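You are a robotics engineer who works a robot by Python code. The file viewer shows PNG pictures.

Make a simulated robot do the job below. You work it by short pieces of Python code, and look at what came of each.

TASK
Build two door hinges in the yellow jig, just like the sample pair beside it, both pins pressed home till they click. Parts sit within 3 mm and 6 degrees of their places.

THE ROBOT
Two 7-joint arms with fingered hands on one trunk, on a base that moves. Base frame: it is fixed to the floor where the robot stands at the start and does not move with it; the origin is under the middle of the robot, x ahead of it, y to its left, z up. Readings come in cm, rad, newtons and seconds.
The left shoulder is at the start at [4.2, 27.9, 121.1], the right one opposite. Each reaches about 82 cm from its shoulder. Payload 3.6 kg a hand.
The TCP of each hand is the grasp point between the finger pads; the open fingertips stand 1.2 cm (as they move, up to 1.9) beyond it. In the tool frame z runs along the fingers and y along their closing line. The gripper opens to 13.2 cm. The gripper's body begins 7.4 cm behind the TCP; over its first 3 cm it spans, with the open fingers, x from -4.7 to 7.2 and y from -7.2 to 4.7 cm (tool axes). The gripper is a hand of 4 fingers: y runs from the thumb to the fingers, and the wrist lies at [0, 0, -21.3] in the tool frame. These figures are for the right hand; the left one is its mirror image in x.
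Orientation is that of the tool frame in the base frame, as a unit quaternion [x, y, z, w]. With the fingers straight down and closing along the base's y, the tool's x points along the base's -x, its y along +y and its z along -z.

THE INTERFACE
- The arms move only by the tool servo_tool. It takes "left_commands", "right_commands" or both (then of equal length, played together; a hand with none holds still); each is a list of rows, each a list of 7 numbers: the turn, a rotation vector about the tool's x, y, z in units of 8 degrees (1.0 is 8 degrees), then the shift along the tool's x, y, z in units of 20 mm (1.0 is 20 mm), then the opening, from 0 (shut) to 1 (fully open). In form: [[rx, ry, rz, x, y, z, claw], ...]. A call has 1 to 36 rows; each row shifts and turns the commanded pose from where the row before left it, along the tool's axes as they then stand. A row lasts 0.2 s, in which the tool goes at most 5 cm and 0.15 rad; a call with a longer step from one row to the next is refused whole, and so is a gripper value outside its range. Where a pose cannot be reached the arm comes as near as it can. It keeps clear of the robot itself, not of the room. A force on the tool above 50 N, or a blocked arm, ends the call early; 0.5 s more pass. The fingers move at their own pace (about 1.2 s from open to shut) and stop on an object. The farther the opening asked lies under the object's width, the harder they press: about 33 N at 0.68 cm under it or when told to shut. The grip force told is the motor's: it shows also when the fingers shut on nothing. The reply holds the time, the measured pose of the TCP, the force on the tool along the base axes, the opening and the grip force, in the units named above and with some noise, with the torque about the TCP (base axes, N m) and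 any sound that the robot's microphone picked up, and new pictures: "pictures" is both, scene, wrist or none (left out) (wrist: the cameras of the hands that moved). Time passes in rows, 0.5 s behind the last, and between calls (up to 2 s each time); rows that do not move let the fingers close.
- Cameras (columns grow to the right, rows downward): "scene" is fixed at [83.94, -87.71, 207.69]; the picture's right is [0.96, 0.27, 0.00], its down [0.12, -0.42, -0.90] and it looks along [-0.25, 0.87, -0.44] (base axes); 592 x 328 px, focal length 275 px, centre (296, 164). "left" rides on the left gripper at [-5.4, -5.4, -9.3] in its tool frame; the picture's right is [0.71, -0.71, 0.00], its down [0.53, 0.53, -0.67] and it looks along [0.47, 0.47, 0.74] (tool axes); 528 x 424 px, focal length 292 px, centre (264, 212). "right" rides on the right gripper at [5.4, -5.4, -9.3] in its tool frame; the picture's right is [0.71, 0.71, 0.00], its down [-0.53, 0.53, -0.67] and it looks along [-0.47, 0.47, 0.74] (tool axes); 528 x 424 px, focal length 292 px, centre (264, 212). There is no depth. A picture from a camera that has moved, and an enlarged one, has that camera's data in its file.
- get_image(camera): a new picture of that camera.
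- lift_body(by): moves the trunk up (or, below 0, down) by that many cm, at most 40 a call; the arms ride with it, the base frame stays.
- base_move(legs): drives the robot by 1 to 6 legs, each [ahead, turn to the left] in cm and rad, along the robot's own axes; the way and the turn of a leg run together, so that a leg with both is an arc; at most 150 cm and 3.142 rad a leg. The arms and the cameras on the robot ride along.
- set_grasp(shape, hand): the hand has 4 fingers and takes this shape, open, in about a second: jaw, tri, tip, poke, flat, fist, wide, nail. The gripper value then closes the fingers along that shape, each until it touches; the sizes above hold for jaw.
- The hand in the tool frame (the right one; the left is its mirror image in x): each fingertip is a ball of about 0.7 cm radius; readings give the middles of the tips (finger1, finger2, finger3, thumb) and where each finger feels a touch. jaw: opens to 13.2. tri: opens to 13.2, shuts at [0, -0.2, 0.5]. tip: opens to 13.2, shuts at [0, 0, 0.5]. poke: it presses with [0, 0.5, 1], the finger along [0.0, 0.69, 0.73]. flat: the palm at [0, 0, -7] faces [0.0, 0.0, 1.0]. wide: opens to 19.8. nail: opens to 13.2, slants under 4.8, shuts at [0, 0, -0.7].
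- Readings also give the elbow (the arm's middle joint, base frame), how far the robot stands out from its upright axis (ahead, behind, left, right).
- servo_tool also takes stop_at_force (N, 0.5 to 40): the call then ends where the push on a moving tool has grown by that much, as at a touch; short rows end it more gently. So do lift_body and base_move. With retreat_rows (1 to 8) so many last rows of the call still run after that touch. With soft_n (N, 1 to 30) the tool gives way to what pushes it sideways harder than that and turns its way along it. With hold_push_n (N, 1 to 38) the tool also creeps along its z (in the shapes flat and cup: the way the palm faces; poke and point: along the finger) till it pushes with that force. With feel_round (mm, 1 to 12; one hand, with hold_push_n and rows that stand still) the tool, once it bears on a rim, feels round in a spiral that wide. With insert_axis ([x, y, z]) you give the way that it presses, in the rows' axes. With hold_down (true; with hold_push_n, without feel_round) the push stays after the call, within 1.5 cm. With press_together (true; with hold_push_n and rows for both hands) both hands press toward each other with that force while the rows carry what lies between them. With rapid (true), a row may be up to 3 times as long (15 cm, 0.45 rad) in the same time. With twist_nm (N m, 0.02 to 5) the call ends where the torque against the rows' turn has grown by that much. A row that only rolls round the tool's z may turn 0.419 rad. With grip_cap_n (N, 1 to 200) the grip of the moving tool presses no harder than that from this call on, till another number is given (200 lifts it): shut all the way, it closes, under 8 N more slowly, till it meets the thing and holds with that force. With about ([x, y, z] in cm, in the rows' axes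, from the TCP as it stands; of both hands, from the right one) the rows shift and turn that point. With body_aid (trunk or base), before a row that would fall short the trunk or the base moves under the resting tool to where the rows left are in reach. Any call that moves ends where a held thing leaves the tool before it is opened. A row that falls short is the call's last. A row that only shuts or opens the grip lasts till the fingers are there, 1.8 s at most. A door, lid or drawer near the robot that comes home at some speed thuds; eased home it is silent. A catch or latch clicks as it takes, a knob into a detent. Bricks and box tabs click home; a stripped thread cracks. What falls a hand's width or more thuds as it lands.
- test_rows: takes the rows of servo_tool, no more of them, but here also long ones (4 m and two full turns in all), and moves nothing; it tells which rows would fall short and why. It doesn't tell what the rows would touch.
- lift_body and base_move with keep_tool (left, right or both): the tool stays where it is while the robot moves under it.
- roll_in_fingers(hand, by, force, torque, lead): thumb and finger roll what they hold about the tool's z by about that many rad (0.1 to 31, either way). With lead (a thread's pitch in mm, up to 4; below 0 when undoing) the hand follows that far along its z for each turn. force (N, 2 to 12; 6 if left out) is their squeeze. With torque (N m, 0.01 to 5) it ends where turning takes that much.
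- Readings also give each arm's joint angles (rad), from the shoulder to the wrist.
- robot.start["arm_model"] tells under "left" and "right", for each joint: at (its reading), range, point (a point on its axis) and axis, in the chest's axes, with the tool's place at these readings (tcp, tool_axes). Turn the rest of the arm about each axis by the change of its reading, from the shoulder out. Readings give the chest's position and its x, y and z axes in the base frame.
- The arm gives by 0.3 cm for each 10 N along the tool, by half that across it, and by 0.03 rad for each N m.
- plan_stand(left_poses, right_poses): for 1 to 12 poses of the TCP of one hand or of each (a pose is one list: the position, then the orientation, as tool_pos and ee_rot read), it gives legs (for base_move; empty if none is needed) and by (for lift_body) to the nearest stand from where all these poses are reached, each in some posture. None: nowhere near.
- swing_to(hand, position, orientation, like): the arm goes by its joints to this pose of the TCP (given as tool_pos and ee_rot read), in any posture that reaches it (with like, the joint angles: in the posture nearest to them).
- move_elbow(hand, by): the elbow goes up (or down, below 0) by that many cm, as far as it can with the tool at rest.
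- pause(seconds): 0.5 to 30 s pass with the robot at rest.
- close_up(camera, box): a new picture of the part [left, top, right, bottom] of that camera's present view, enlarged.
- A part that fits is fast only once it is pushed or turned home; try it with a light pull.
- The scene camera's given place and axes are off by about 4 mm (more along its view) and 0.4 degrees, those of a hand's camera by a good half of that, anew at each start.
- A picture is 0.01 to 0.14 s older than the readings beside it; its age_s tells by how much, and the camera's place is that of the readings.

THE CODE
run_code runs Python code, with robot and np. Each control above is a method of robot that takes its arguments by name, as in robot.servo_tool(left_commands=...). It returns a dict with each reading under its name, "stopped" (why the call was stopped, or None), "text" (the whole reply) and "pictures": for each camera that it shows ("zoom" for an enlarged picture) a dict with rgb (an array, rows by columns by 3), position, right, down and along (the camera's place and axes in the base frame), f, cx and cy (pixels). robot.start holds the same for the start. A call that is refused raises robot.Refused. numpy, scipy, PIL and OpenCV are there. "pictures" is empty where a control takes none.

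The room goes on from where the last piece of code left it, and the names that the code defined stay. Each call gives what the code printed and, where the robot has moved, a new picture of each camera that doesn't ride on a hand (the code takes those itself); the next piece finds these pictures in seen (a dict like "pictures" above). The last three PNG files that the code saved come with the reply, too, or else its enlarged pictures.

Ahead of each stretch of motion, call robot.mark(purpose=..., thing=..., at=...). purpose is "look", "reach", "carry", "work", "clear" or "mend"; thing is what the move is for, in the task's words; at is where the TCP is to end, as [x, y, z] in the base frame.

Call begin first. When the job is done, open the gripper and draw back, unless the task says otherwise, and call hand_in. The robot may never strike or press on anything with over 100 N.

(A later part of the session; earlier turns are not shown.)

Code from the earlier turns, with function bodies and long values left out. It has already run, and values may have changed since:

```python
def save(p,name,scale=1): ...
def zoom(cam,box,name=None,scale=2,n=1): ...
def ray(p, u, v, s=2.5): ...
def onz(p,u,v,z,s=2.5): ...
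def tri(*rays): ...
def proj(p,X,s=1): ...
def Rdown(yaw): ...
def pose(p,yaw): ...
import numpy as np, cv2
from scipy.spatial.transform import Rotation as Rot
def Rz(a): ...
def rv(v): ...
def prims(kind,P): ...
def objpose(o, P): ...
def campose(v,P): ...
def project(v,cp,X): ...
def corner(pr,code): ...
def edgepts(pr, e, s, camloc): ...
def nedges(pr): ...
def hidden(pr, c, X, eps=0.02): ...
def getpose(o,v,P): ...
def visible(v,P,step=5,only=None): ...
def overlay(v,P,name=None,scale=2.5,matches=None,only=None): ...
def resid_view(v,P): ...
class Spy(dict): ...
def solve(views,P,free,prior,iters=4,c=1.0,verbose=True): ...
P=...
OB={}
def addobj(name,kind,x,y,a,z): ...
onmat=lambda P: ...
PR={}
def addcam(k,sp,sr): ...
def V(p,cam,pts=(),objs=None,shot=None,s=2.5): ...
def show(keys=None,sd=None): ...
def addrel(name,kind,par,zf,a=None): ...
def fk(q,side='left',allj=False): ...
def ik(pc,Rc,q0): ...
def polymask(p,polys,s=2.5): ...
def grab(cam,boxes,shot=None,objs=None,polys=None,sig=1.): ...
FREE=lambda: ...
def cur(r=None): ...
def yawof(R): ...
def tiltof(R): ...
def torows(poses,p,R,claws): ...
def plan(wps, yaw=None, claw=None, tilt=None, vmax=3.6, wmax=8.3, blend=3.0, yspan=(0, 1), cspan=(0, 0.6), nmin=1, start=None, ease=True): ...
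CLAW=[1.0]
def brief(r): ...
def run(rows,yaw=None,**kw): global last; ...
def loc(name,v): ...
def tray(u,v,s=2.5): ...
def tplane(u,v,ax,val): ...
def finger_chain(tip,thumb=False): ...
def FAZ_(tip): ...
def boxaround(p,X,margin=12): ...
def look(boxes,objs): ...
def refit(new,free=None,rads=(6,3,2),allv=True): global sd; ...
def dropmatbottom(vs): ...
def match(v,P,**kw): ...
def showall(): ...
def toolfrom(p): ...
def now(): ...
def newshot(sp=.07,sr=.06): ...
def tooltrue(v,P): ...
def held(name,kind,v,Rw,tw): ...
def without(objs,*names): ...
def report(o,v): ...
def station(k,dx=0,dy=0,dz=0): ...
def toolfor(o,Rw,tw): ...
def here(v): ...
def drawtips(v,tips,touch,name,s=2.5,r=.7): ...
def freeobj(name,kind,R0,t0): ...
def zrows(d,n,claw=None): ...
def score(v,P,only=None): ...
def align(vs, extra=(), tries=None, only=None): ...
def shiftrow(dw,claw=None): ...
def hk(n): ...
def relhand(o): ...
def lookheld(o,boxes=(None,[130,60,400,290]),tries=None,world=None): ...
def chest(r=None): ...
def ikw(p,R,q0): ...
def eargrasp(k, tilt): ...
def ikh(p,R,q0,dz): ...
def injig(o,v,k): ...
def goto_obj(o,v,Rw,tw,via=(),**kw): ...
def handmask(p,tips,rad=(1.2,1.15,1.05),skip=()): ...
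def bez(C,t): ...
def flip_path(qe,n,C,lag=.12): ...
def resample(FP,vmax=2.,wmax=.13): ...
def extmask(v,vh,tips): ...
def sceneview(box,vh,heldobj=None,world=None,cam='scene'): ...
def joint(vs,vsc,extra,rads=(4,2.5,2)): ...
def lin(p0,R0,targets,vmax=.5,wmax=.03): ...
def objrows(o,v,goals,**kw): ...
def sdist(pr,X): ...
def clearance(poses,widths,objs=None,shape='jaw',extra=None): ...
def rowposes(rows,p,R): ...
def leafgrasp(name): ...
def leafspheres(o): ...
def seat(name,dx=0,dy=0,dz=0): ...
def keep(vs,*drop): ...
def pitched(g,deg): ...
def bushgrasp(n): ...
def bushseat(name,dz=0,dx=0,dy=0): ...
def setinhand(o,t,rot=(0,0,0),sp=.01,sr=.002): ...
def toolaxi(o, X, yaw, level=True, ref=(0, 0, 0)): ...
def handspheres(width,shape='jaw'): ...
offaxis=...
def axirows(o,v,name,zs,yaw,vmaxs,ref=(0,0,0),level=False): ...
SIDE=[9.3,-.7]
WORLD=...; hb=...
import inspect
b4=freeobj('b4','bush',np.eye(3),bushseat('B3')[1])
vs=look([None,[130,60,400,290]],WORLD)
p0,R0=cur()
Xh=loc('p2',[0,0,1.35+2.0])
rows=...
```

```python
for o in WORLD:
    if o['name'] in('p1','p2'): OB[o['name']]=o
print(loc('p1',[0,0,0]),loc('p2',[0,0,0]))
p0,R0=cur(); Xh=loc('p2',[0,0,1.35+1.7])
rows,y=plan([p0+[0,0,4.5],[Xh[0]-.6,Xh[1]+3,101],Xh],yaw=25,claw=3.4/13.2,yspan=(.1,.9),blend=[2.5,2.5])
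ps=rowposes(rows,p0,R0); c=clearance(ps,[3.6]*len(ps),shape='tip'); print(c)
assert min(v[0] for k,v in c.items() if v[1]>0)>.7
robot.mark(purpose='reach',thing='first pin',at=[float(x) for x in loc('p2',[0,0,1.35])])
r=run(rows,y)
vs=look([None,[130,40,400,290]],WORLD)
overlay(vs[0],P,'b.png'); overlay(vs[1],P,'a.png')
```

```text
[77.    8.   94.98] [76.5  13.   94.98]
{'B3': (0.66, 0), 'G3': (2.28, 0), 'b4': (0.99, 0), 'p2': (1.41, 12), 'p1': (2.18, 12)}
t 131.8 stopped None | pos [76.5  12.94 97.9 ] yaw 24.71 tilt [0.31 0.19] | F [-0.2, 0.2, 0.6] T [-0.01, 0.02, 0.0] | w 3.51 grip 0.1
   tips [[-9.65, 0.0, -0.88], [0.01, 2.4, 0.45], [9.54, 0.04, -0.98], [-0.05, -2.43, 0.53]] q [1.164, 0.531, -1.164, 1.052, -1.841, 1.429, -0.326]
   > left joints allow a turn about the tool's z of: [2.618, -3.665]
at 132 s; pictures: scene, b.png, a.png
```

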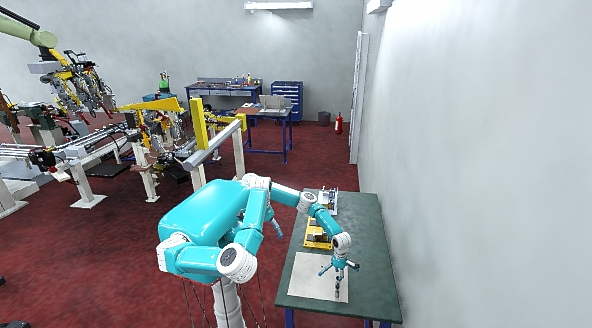

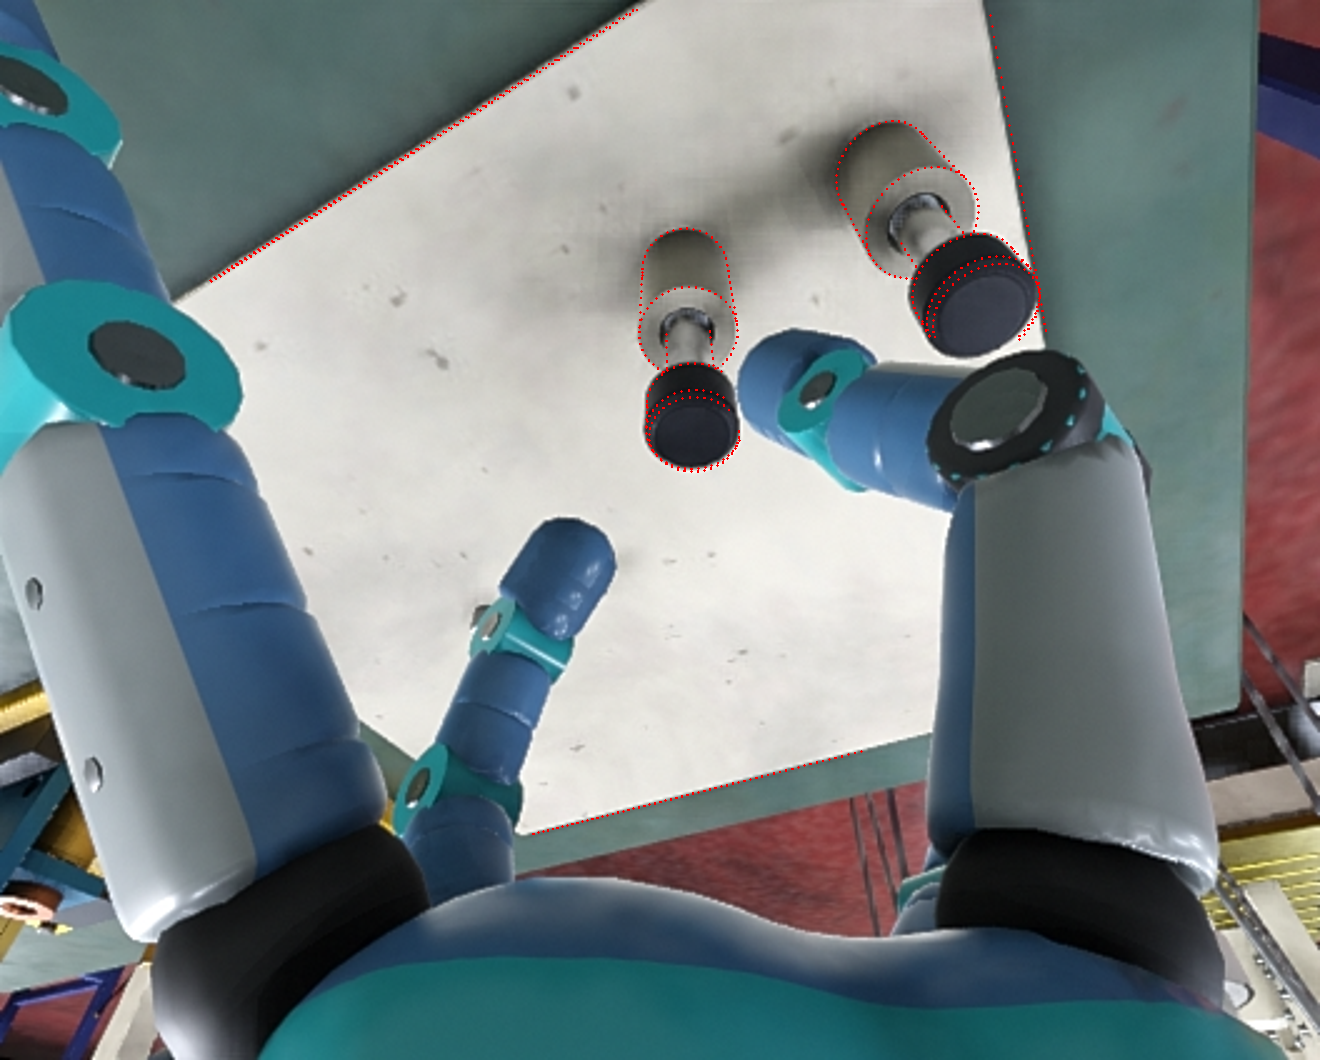

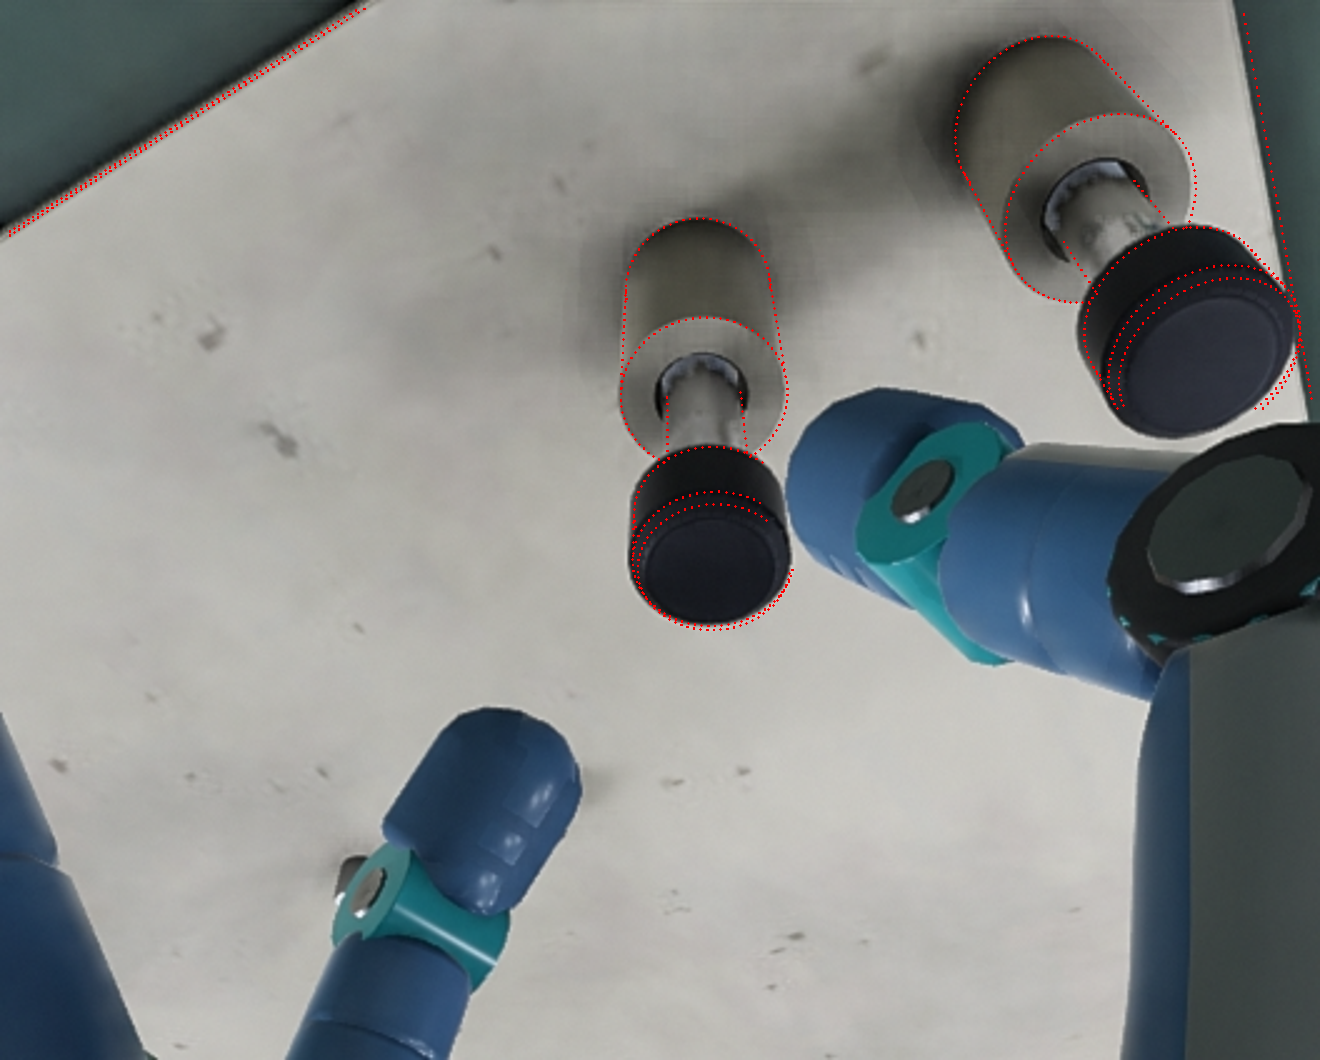

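```python
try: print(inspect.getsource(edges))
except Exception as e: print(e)
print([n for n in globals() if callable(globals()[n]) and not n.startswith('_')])
vs+=look([[225,100,330,200]],WORLD); vs[2]['shot']=vs[0]['shot']
align(vs,['h1.x','h1.y','h2.x','h2.y'])
print(getpose(OB['p2'],vs[0],P)[1],here(vs[0])[0])
zoom('left',[235,95,315,185],'c.png',10)
overlay(vs[2],P,'a.png')
```

```text
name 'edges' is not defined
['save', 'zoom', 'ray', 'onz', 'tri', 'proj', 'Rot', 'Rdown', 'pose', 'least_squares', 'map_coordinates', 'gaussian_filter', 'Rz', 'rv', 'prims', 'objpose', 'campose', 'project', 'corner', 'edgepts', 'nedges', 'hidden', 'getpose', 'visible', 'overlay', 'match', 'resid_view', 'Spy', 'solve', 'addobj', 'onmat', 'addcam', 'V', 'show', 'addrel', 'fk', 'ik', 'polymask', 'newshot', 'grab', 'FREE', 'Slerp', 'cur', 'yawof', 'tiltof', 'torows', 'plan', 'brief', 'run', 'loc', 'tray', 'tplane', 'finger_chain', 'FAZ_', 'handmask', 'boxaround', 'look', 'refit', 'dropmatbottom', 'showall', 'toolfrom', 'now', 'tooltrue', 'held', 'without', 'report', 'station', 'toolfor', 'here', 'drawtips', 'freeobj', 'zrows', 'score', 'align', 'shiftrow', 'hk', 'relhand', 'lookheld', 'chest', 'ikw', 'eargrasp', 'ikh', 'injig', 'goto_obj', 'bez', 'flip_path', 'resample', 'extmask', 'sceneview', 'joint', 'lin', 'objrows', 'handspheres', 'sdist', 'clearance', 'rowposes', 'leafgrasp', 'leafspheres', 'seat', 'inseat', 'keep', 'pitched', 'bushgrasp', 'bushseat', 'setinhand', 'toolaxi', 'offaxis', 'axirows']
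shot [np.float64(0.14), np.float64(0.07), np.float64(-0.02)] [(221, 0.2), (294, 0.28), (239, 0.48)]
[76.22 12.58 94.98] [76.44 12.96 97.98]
at 132 s; pictures: a.png
```

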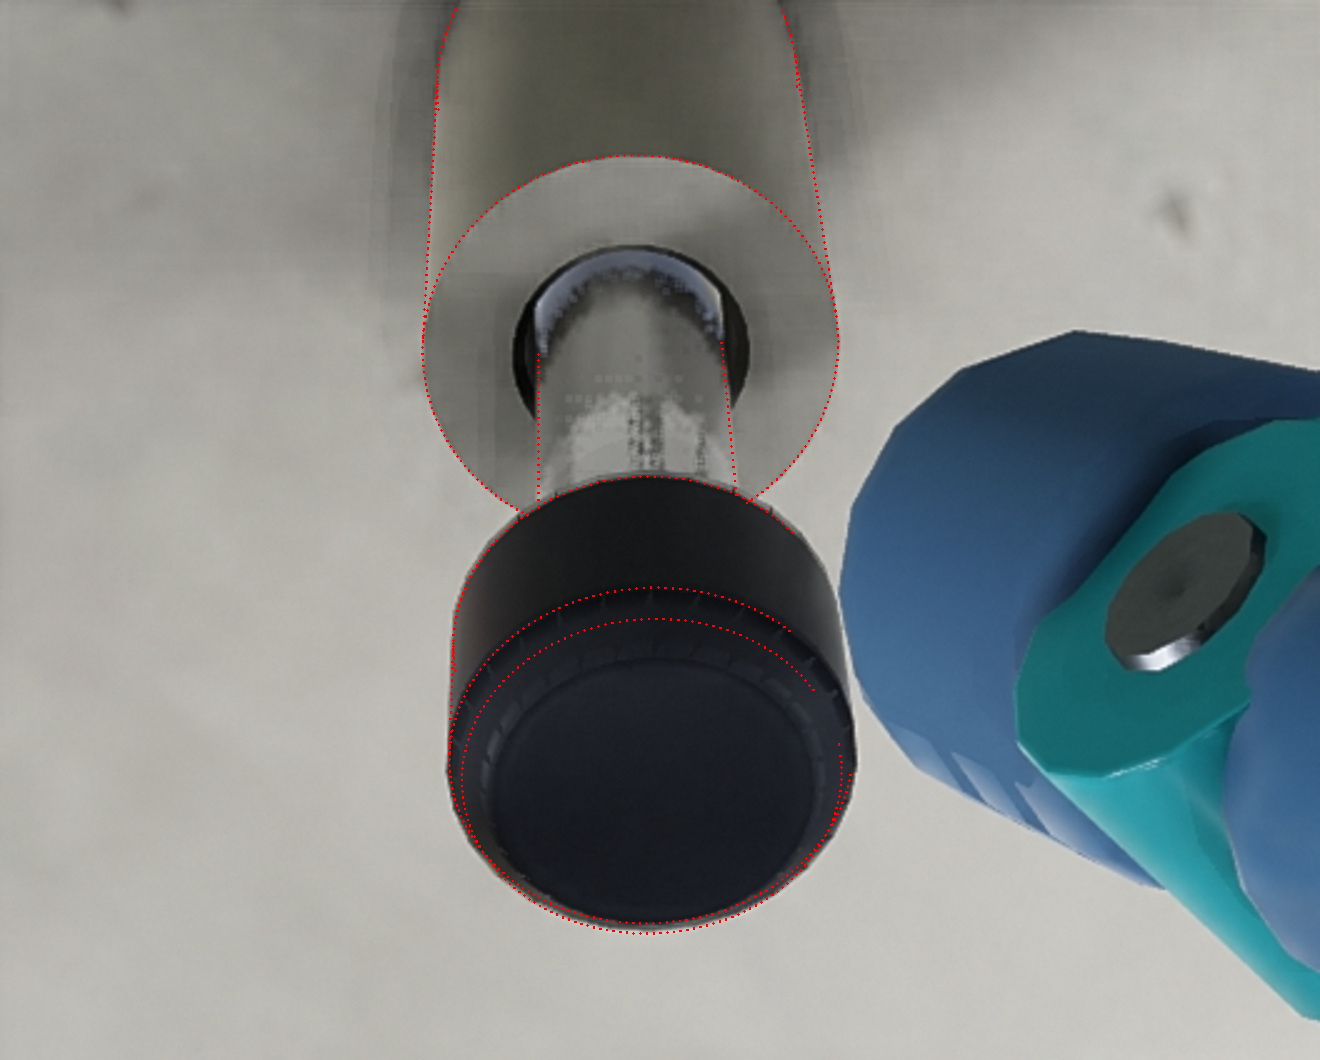

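```python
Xp=getpose(OB['p2'],vs[0],P)[1]
p0,R0=here(vs[0]); Xg=Xp+[0,0,1.35]
ps=lin(p0,R0,[(Xg+[0,0,.8],Rdown(25)),(Xg,Rdown(25))],vmax=.6)
rows=torows(ps,p0,R0,np.linspace(3.4,2.8,len(ps))/13.2)
robot.mark(purpose='reach',thing='first pin',at=[float(x) for x in Xg])
r=run(rows,25)
vs=look([None,[130,40,400,290]],WORLD); align(vs)
Rt,tt=tooltrue(vs[0],P); print('pin origin in tool',Rt.T@(Xp-tt), tiltof(Rot.from_matrix(Rt))*57.3)
overlay(vs[1],P,'a.png')
```

```text
t 133.1 stopped None | pos [76.22 12.49 96.31] yaw 25.18 tilt [-0.05  0.22] | F [-0.2, -0.4, -0.7] T [-0.01, 0.05, 0.01] | w 2.83 grip 0.0
   tips [[-9.25, -0.03, -0.58], [0.01, 1.83, 0.47], [9.41, 0.05, -0.74], [-0.01, -1.97, 0.54]] q [1.143, 0.511, -1.173, 1.033, -1.854, 1.396, -0.321]
   > left joints allow a turn about the tool's z of: [2.618, -3.665]
shot [np.float64(0.02), np.float64(0.17), np.float64(0.11)] [(224, 0.18), (274, 0.32)]
pin origin in tool [-0.03 -0.03  1.34] [-0.13  0.14 -0.  ]
at 133 s; pictures: scene, a.png
```

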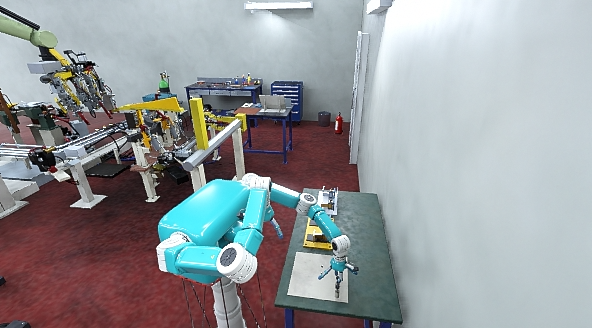

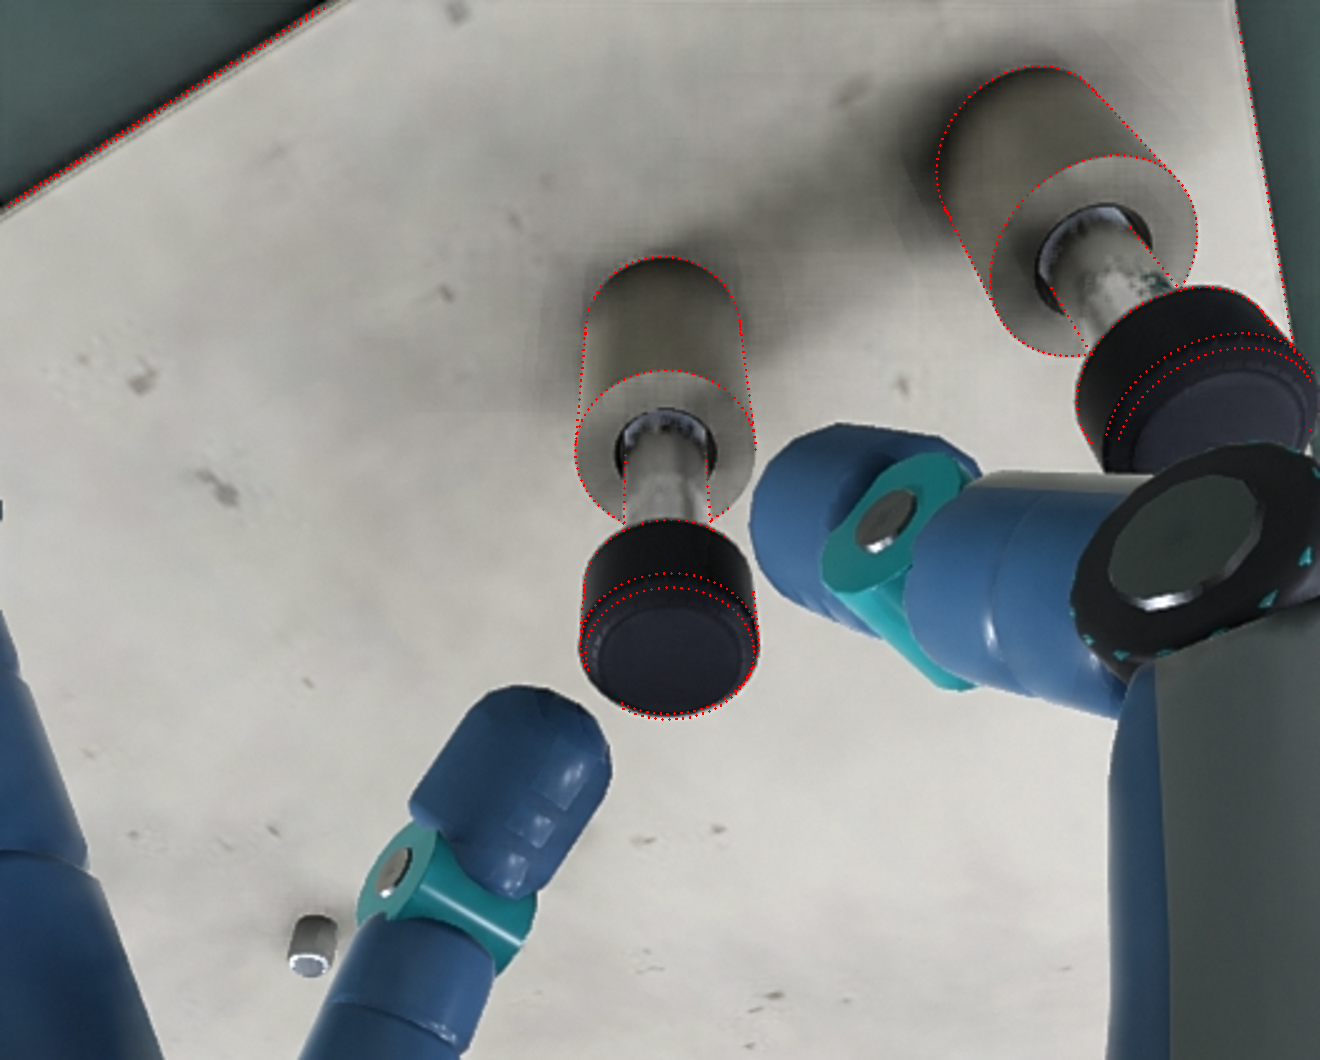

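```python
keep(vs)
r=run([[0,0,0,0,0,0,0.]],25,grip_cap_n=7)
WORLD[:]=[o for o in WORLD if o['name']!='p2']
vs=look([None,[130,40,400,290]],WORLD)
hp=held('hp1','pin',vs[0],np.eye(3),Xp)
for v in vs: v['objs']=WORLD+[hp]
PR['hp1.5']=(0,.001); PR['hp1.3']=(0,.03); PR['hp1.4']=(0,.03)
print(vs[0].keys())
align(vs,hk('hp1')); print(relhand(hp)); report(hp,vs[0])
overlay(vs[1],P,'a.png')
```

```text
t 134.4 stopped None | pos [76.21 12.5  96.32] yaw 25.18 tilt [-0.05  0.22] | F [0.3, 0.5, 1.3] T [0.01, 0.01, 0.01] | w 1.38 grip 7.0
   tips [[-8.61, -0.06, -0.07], [0.03, 1.28, 0.47], [9.0, -0.02, -0.55], [0.07, -1.26, 0.49]] q [1.143, 0.511, -1.173, 1.035, -1.854, 1.396, -0.321]
   > left_mean force: [-0.23, -0.01, -0.01]
   > left_touch: [-, [0.05, 0.91, 0.53], -, [-0.05, -0.9, 0.47]]
   > left joints allow a turn about the tool's z of: [2.618, -3.665]
dict_keys(['p', 'cam', 'shot', 'objs', 'pts', 'sig', 'mask'])
shot [np.float64(0.02), np.float64(0.15), np.float64(0.11)] [(223, 0.23), (258, 0.23)]
(array([-0.08, -0.01,  1.23]), array([-0.56,  1.01, -0.  ]))
hp1 at [76.25 12.63 95.08] yaw -0.07 tilt [0.12 1.1 ] | in tool [-0.08 -0.01  1.23]
at 134 s; pictures: scene, a.png
```

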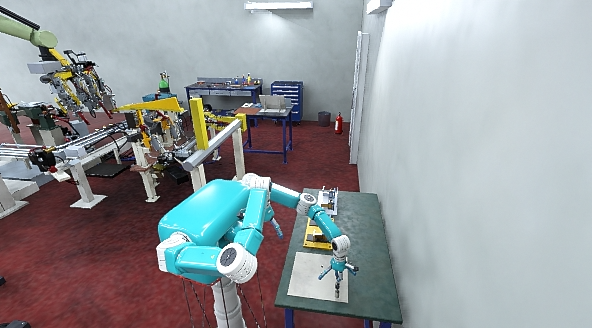

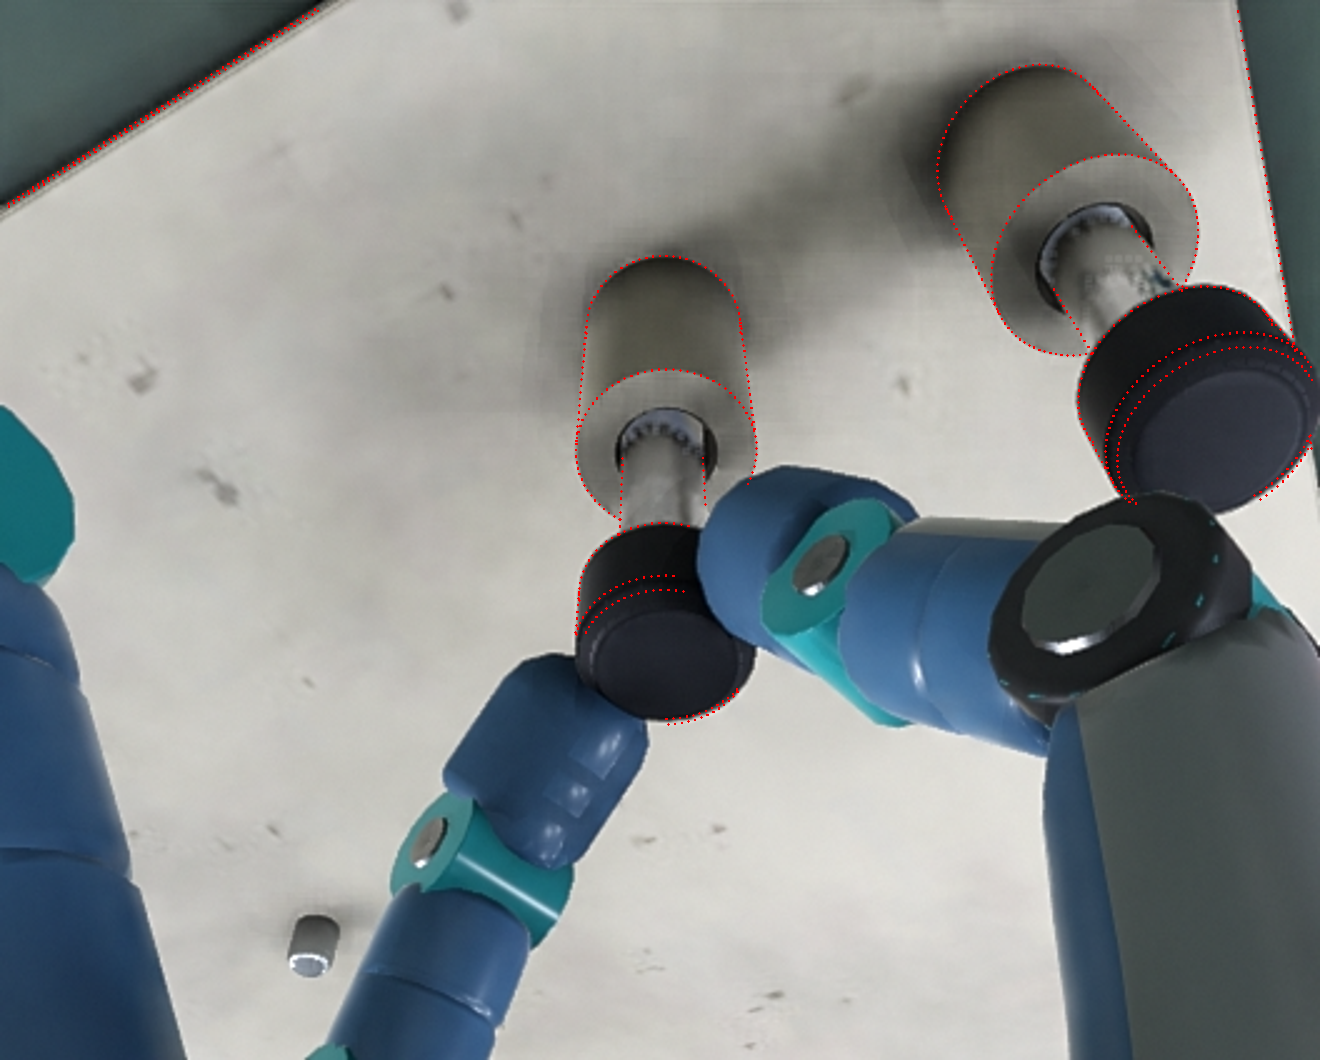

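```python
setinhand(hp,[-0.04,0.0,1.33]); P['pl']=6.2
p0,R0=cur(); st=(p0+[0,0,4.],R0)
ZF=P['eh']-P['bl']+P['bh']+.05   # flange top over the bracket's origin
pA=toolaxi(hp,loc('A3',[0,0,ZF+1.0]),25,level=False,ref=(0,0,-6.2))[0]; print(pA)
rows,y=plan([p0+[0,0,10.5],pA+[0,0,2.4],pA],yaw=25,start=st,blend=[3,2.],vmax=3.2)
lift=zrows(-.4,1)+zrows(-3.6,4)
ps=rowposes(rows,*st); ex=np.array([[0,0,z,.5] for z in np.linspace(1.5,7.1,8)])
print(clearance(ps,[1.4]*len(ps),shape='tip',extra=ex),len(rows))
t=robot.test_rows(left_commands=lift+rows); print(t['text'])
assert 'every row is in reach' in t['text']
robot.mark(purpose='carry',thing='first pin',at=[float(x) for x in pA])
r=run(lift+rows,y)
vs=look([None,[150,40,380,260]],WORLD+[hp])
overlay(vs[1],P,'a.png')
```

```text
[ 61.81  60.1  104.43]
{'h2': (1.82, 0), 'p1': (3.72, 0), 'B3': (2.68, 12), 'b4': (3.53, 13), 'A3': (1.68, 19), 'b3': (0.89, 19), 'S3': (2.62, 19)} 20
every row is in reach
left fingertips at the last pose, as now bent (base frame): [[69.6, 63.9, 104.4], [61.2, 61.4, 103.8], [53.6, 56.5, 104.7], [62.3, 59.1, 103.8]]
t 139.9 stopped None | pos [ 61.57  60.14 104.3 ] yaw 25.18 tilt [-0.09 -0.14] | F [1.0, -0.9, 0.1] T [0.0, 0.02, -0.04] | w 1.35 grip 6.9
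   tips [[-8.39, 0.04, 0.02], [0.06, 1.38, 0.51], [7.58, -0.02, 0.39], [0.07, -1.26, 0.49]] q [0.602, 1.641, -0.963, 1.379, -1.377, 1.211, -1.152]
   > left_touch: [-, [-0.1, 0.91, 0.41], -, [-0.04, -0.89, 0.53]]
   > left joints allow a turn about the tool's z of: [1.745, -4.189]
at 140 s; pictures: scene, a.png
```

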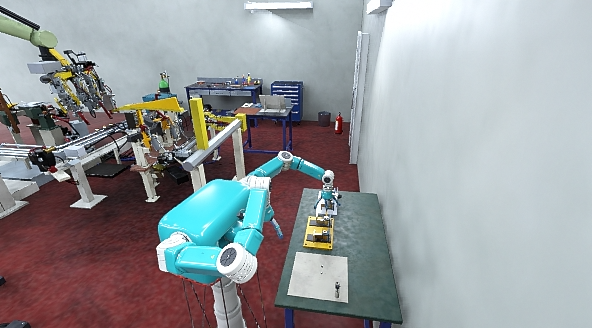

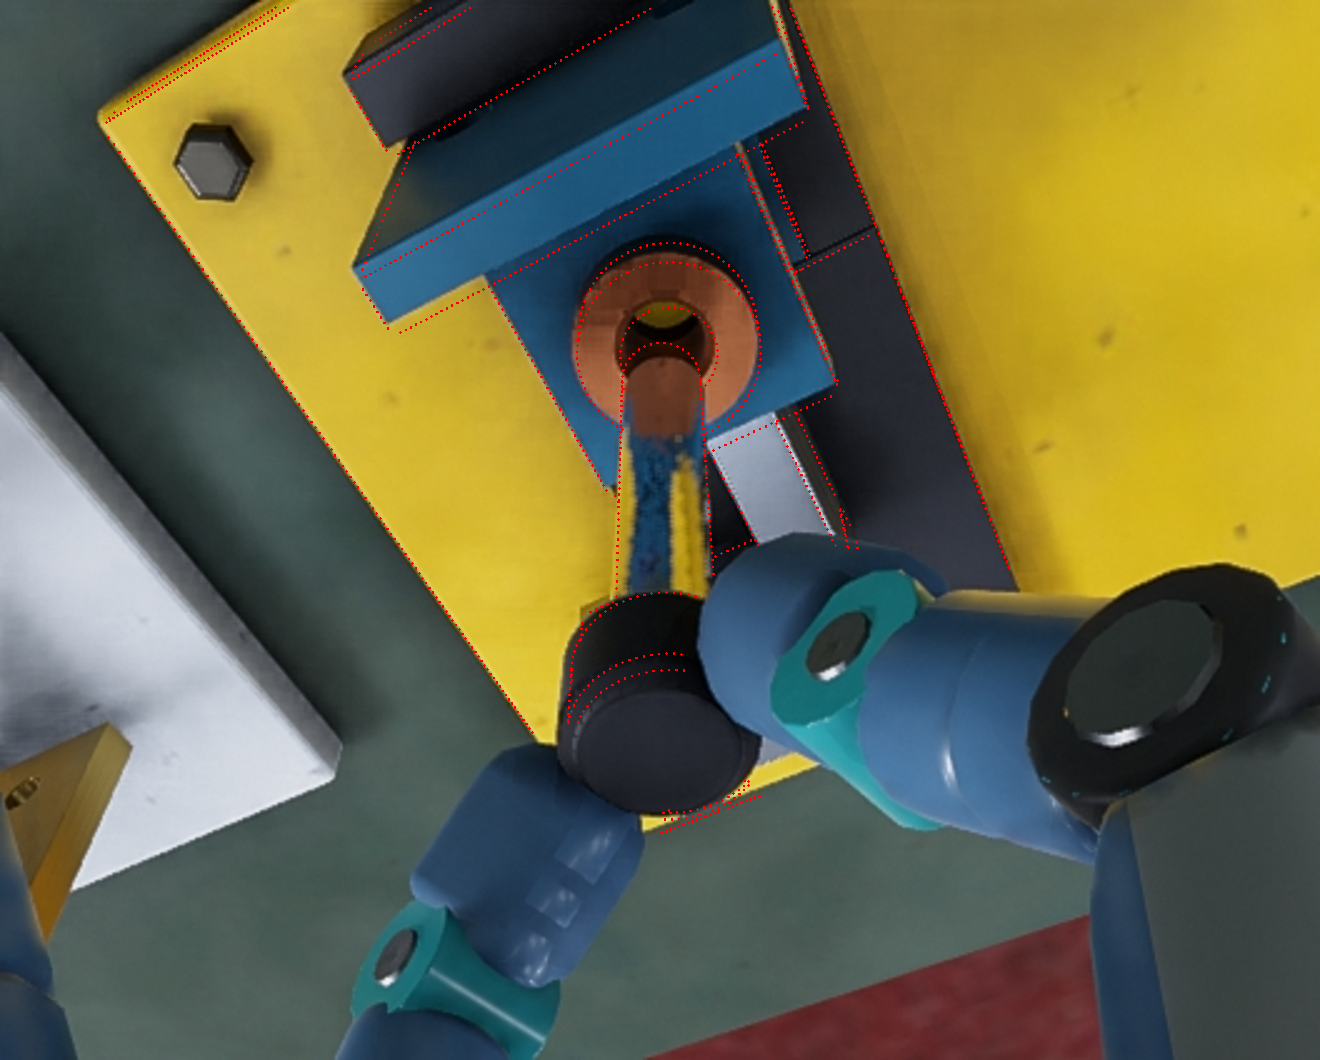

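```python
PR['hp1.5']=(0,.001)
for i in range(5): PR['hp1.%d'%i]=(P['hp1.%d'%i],.05 if i<3 else .005)
align(vs,hk('hp1')); print(relhand(hp)); offaxis(hp,vs[0],'A3',ZF,ref=(0,0,-P['pl'])); offaxis(hp,vs[0],'A3',ZF)
Xt=loc('A3',[0,0,ZF+3])
pr_=robot.get_image(camera='right')['pictures']['right']; u=proj(pr_,Xt); print(u)
ps_=robot.get_image(camera='scene')['pictures']['scene']; us=proj(ps_,Xt); print(us)
zl=zoom('left',[238,78,294,134],'a.png')
zr=zoom('right',[int(u[0]-32),int(u[1]-32),int(u[0]+32),int(u[1]+32)],'b.png')
zs_=zoom('scene',[int(us[0]-20),int(us[1]-18),int(us[0]+20),int(us[1]+18)],'c.png')
```

```text
shot [np.float64(0.03), np.float64(0.07), np.float64(0.1)] [(524, 0.25), (565, 0.36)]
(array([-0.09,  0.01,  1.31]), array([0.46, 0.36, 0.  ]))
hp1 off axis of A3 [0.01 0.01 0.91] lean [-0.26  0.78]
hp1 off axis of A3 [-0.02  0.1   7.11] lean [-0.26  0.78]
[430.9  276.38]
[325.17 214.81]
at 140 s; pictures: a.png, b.png, c.png
```

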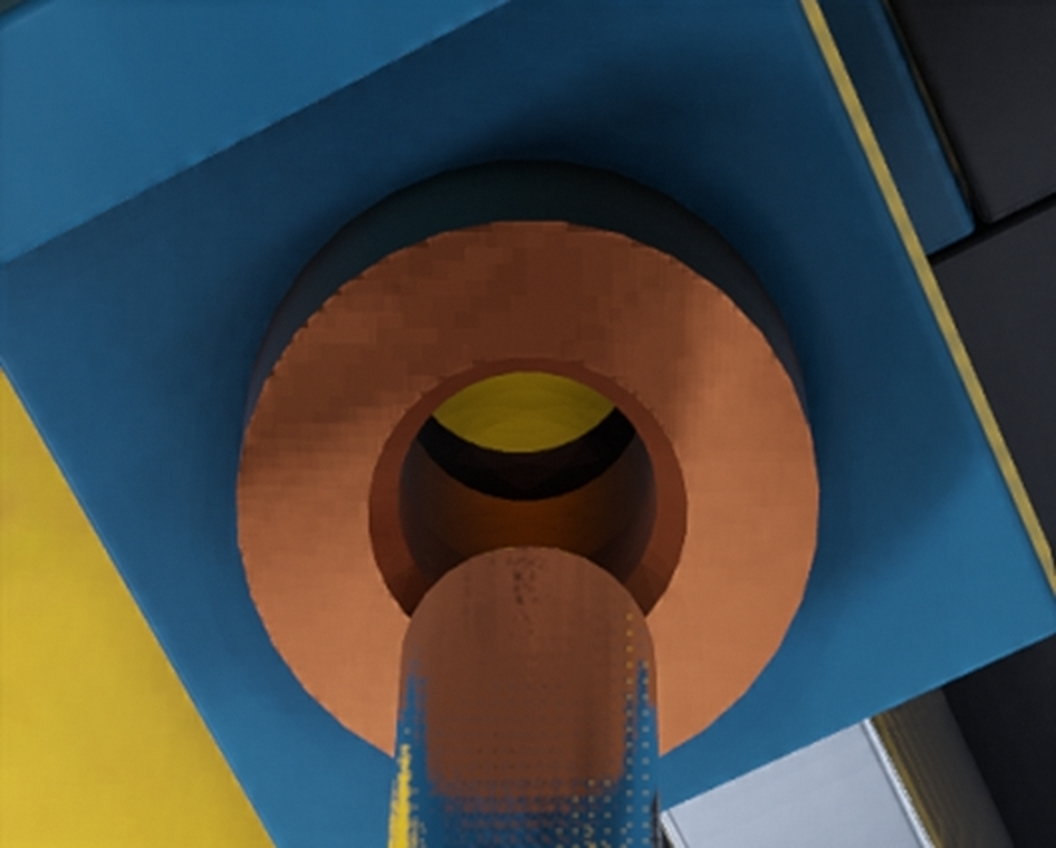

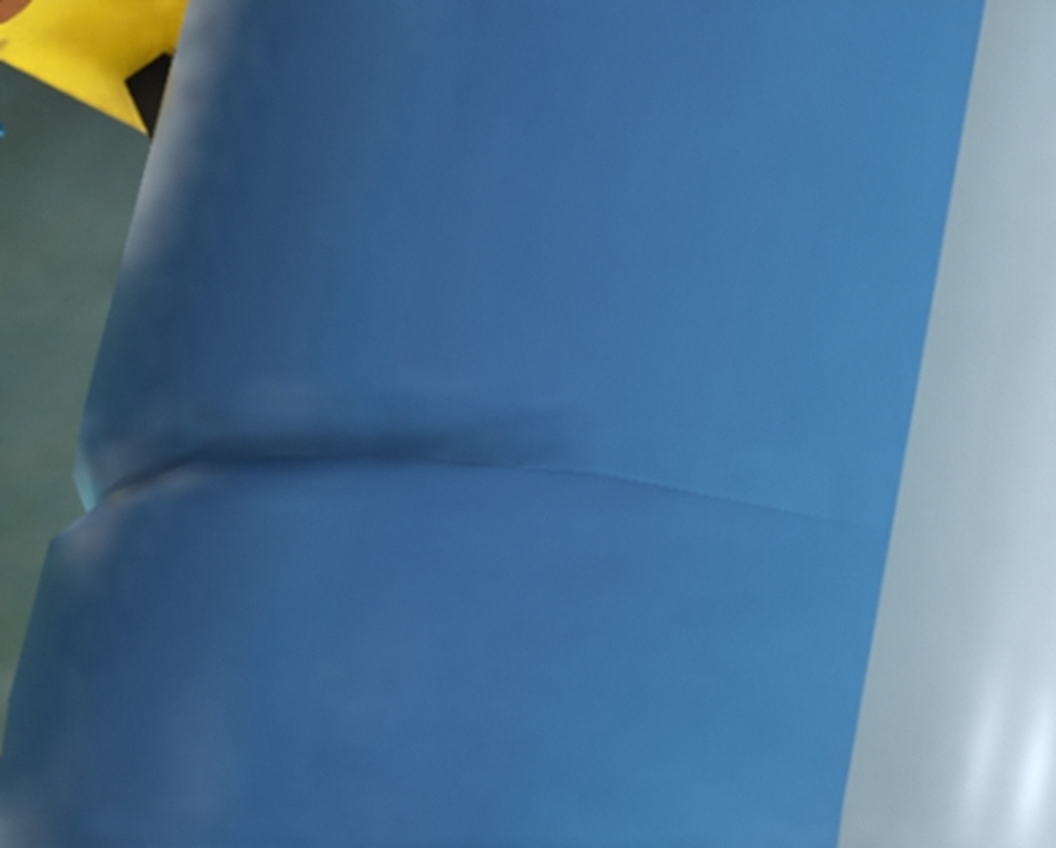

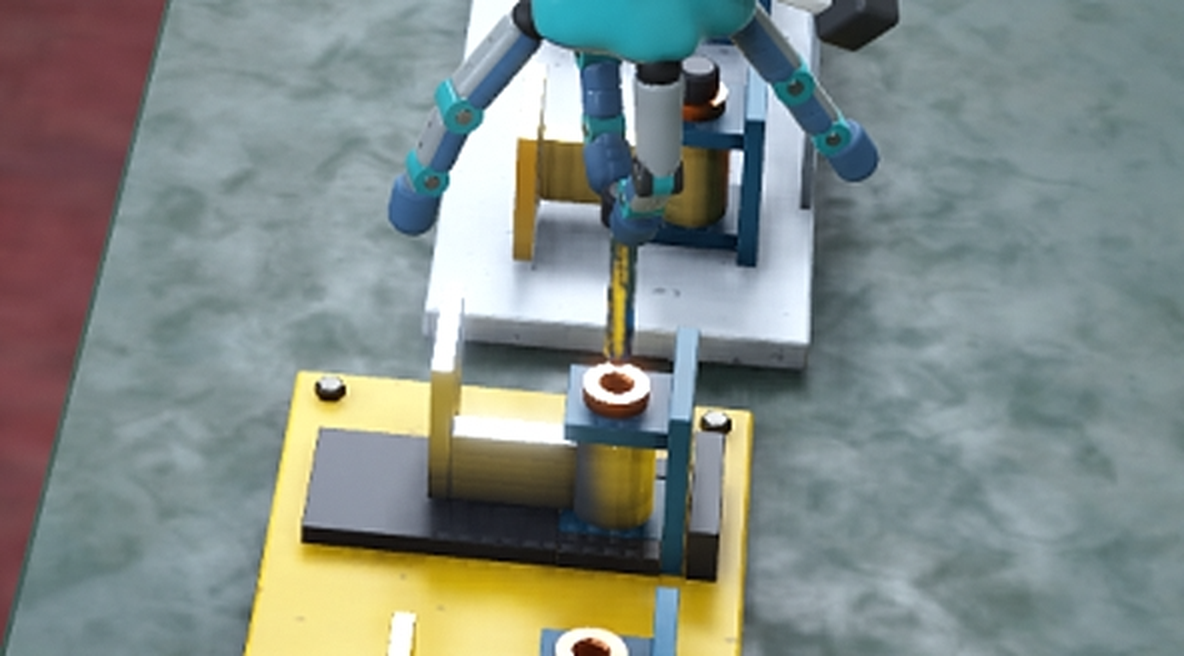

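```python
vz=look([[238,78,294,134]],WORLD+[hp])[0]; vz['shot']=vs[0]['shot']; vs.append(vz)
vsc=sceneview([308,200,342,230],vs[0],hp)
PR['pl']=(5.8,.5); P['pl']=5.85
for i in range(5): PR['hp1.%d'%i]=(P['hp1.%d'%i],.05 if i<3 else .015)
joint(vs,vsc,hk('hp1')+['pl'],rads=(6,4,2.5,2))
print(P['pl'],relhand(hp)); offaxis(hp,vs[0],'A3',ZF,ref=(0,0,-P['pl'])); offaxis(hp,vs[0],'A3',ZF); offaxis(OB['b3'],vs[0],'A3',0)
overlay(vsc,P,'b.png'); overlay(vz,P,'a.png')
```

```text
[(527, 0.25), (566, 0.26), (576, 0.49), (790, 0.4)]
5.543431529087721 (array([-0.12,  0.03,  1.31]), array([ 1.48,  0.14, -0.  ]))
hp1 off axis of A3 [ 0.06 -0.04  1.53] lean [-0.78  1.65]
hp1 off axis of A3 [-0.01  0.12  7.07] lean [-0.78  1.65]
b3 off axis of A3 [ 0.03 -0.04  4.9 ] lean [ 0.39 -0.06]
at 140 s; pictures: b.png, a.png
```

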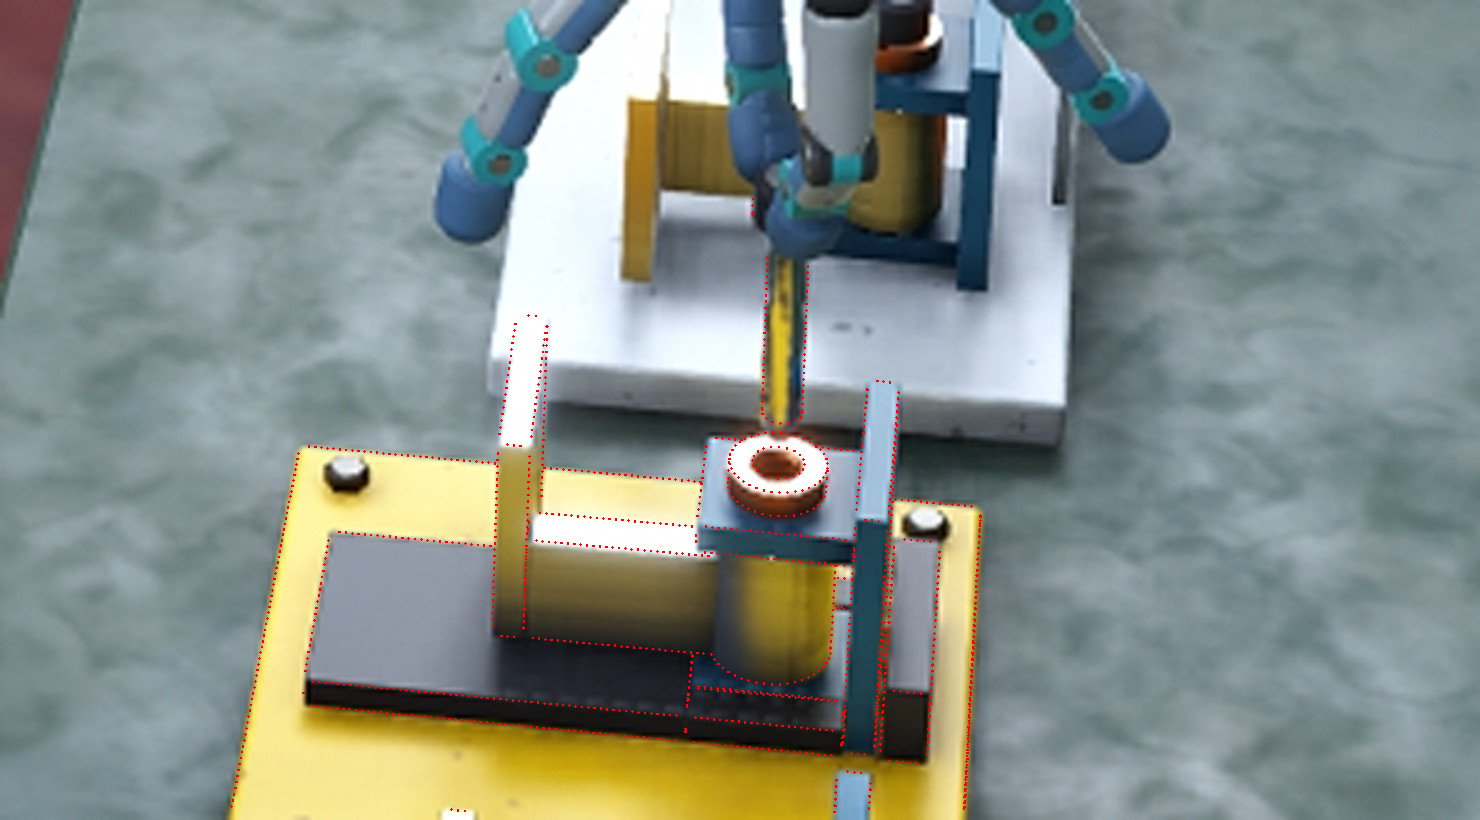

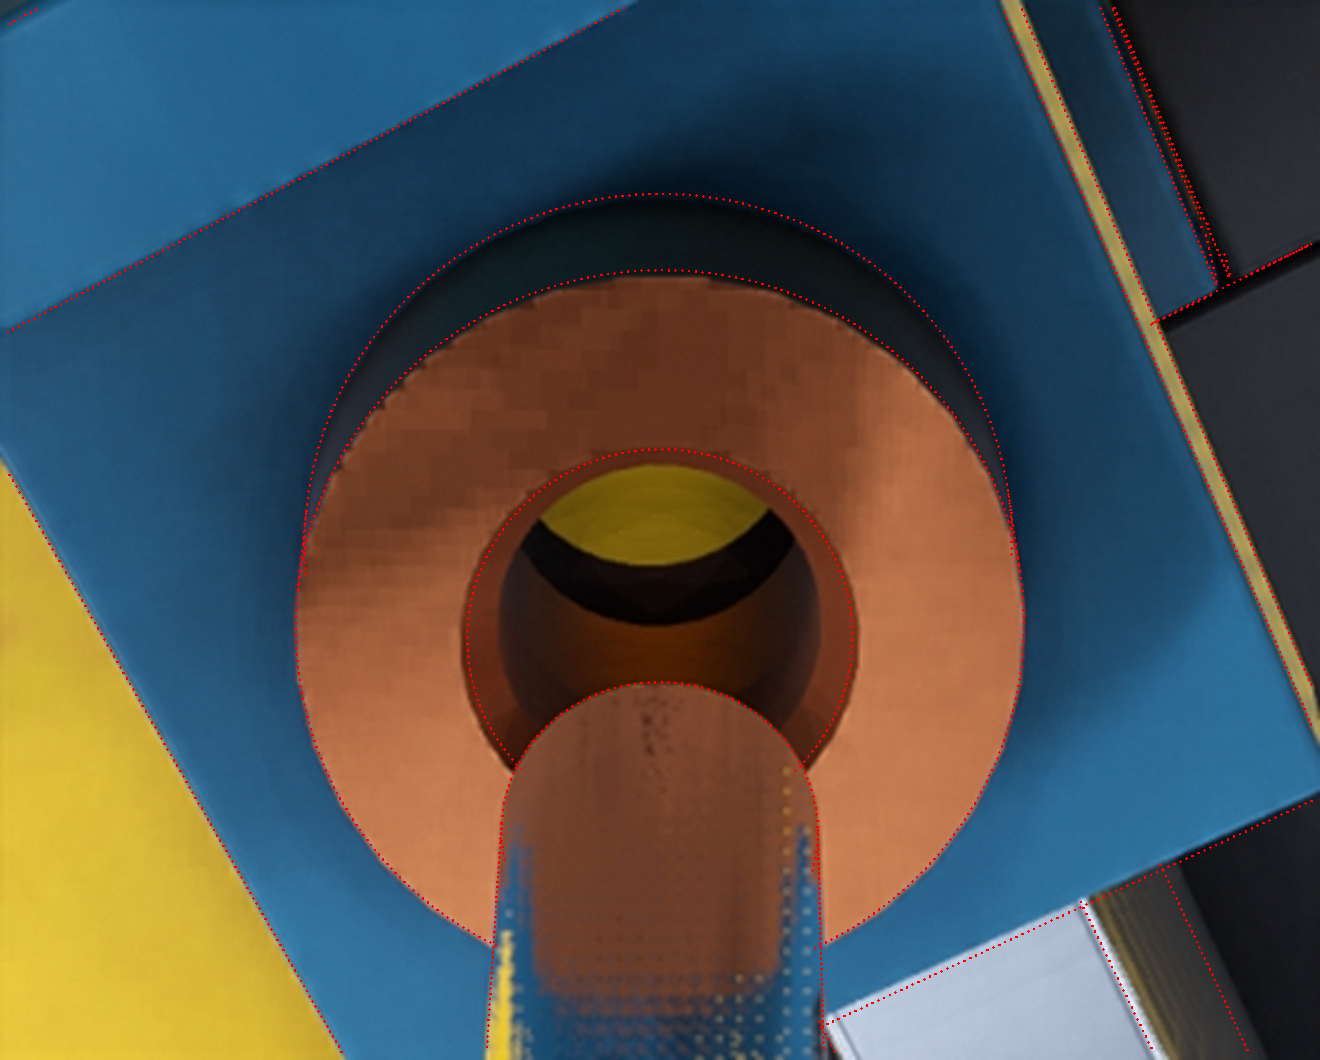

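```python
P['pl']=5.58; PR['pl']=(5.58,.03)
setinhand(hp,[-.11,.025,1.31],(1.25,.14,0))
def pinrows(o,v,name,zs,vm,yaw,dxy=(0,0)):
    p0,R0=here(v); a=(p0,R0); ps=[]
    for z,m in zip(zs,vm):
        g=toolaxi(o,loc(name,[dxy[0],dxy[1],ZF+z]),yaw,True); ps+=lin(*a,[g],vmax=m); a=g
    return torows(ps,p0,R0,[CLAW[0]]*len(ps)),a
rows,g=pinrows(hp,vs[0],'A3',[6.4,4.6,1.2,-.1],[.35,.3,.45,.16],25,(.025,-.025)); print(len(rows),g[0],np.degrees(tiltof(g[1])))
robot.mark(purpose='carry',thing='first pin',at=[float(x) for x in g[0]])
r=run(rows,25,stop_at_force=3)
vs=look([None,[150,60,380,280]],WORLD+[hp])
for i in range(5): PR['hp1.%d'%i]=(P['hp1.%d'%i],.08 if i<3 else .01)
PR['hp1.5']=(0,.001)
align(vs,hk('hp1')); print(relhand(hp)); offaxis(hp,vs[0],'A3',ZF)
overlay(vs[1],P,'a.png')
```

```text
25 [61.83 60.02 97.11] [1.03 0.63 0.  ]
t 142.9 stopped stopped in row 13 (left hand): the force on the tool changed by as much as was asked; the commanded pose now lies on the row's line, as far along as the tool got | pos [ 61.77  60.04 100.76] yaw 24.60 tilt [1.02 0.69] | F [-0.3, 0.3, 0.2] T [0.02, -0.02, 0.02] | w 1.36 grip 4.7
   tips [[-8.31, 0.04, -0.02], [0.02, 1.31, 0.53], [8.41, 0.03, -0.03], [0.07, -1.38, 0.52]] q [0.588, 1.566, -0.986, 1.339, -1.44, 1.178, -1.141]
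   > left_touch: [-, [-0.09, 0.91, 0.56], -, [-0.09, -0.87, 0.52]]
   > left joints allow a turn about the tool's z of: [1.745, -4.014]
   > stopped in row 13 (left hand): the force on the tool changed by as much as was asked; the commanded pose now lies on the row's line, as far along as the tool got
shot [np.float64(-0.11), np.float64(0.03), np.float64(0.01)] [(511, 0.26), (527, 0.33)]
(array([-0.12,  0.01,  1.29]), array([ 1.41, -0.09, -0.  ]))
hp1 off axis of A3 [ 0.17 -0.07  3.62] lean [-0.21  0.21]
at 143 s; pictures: scene, a.png
```

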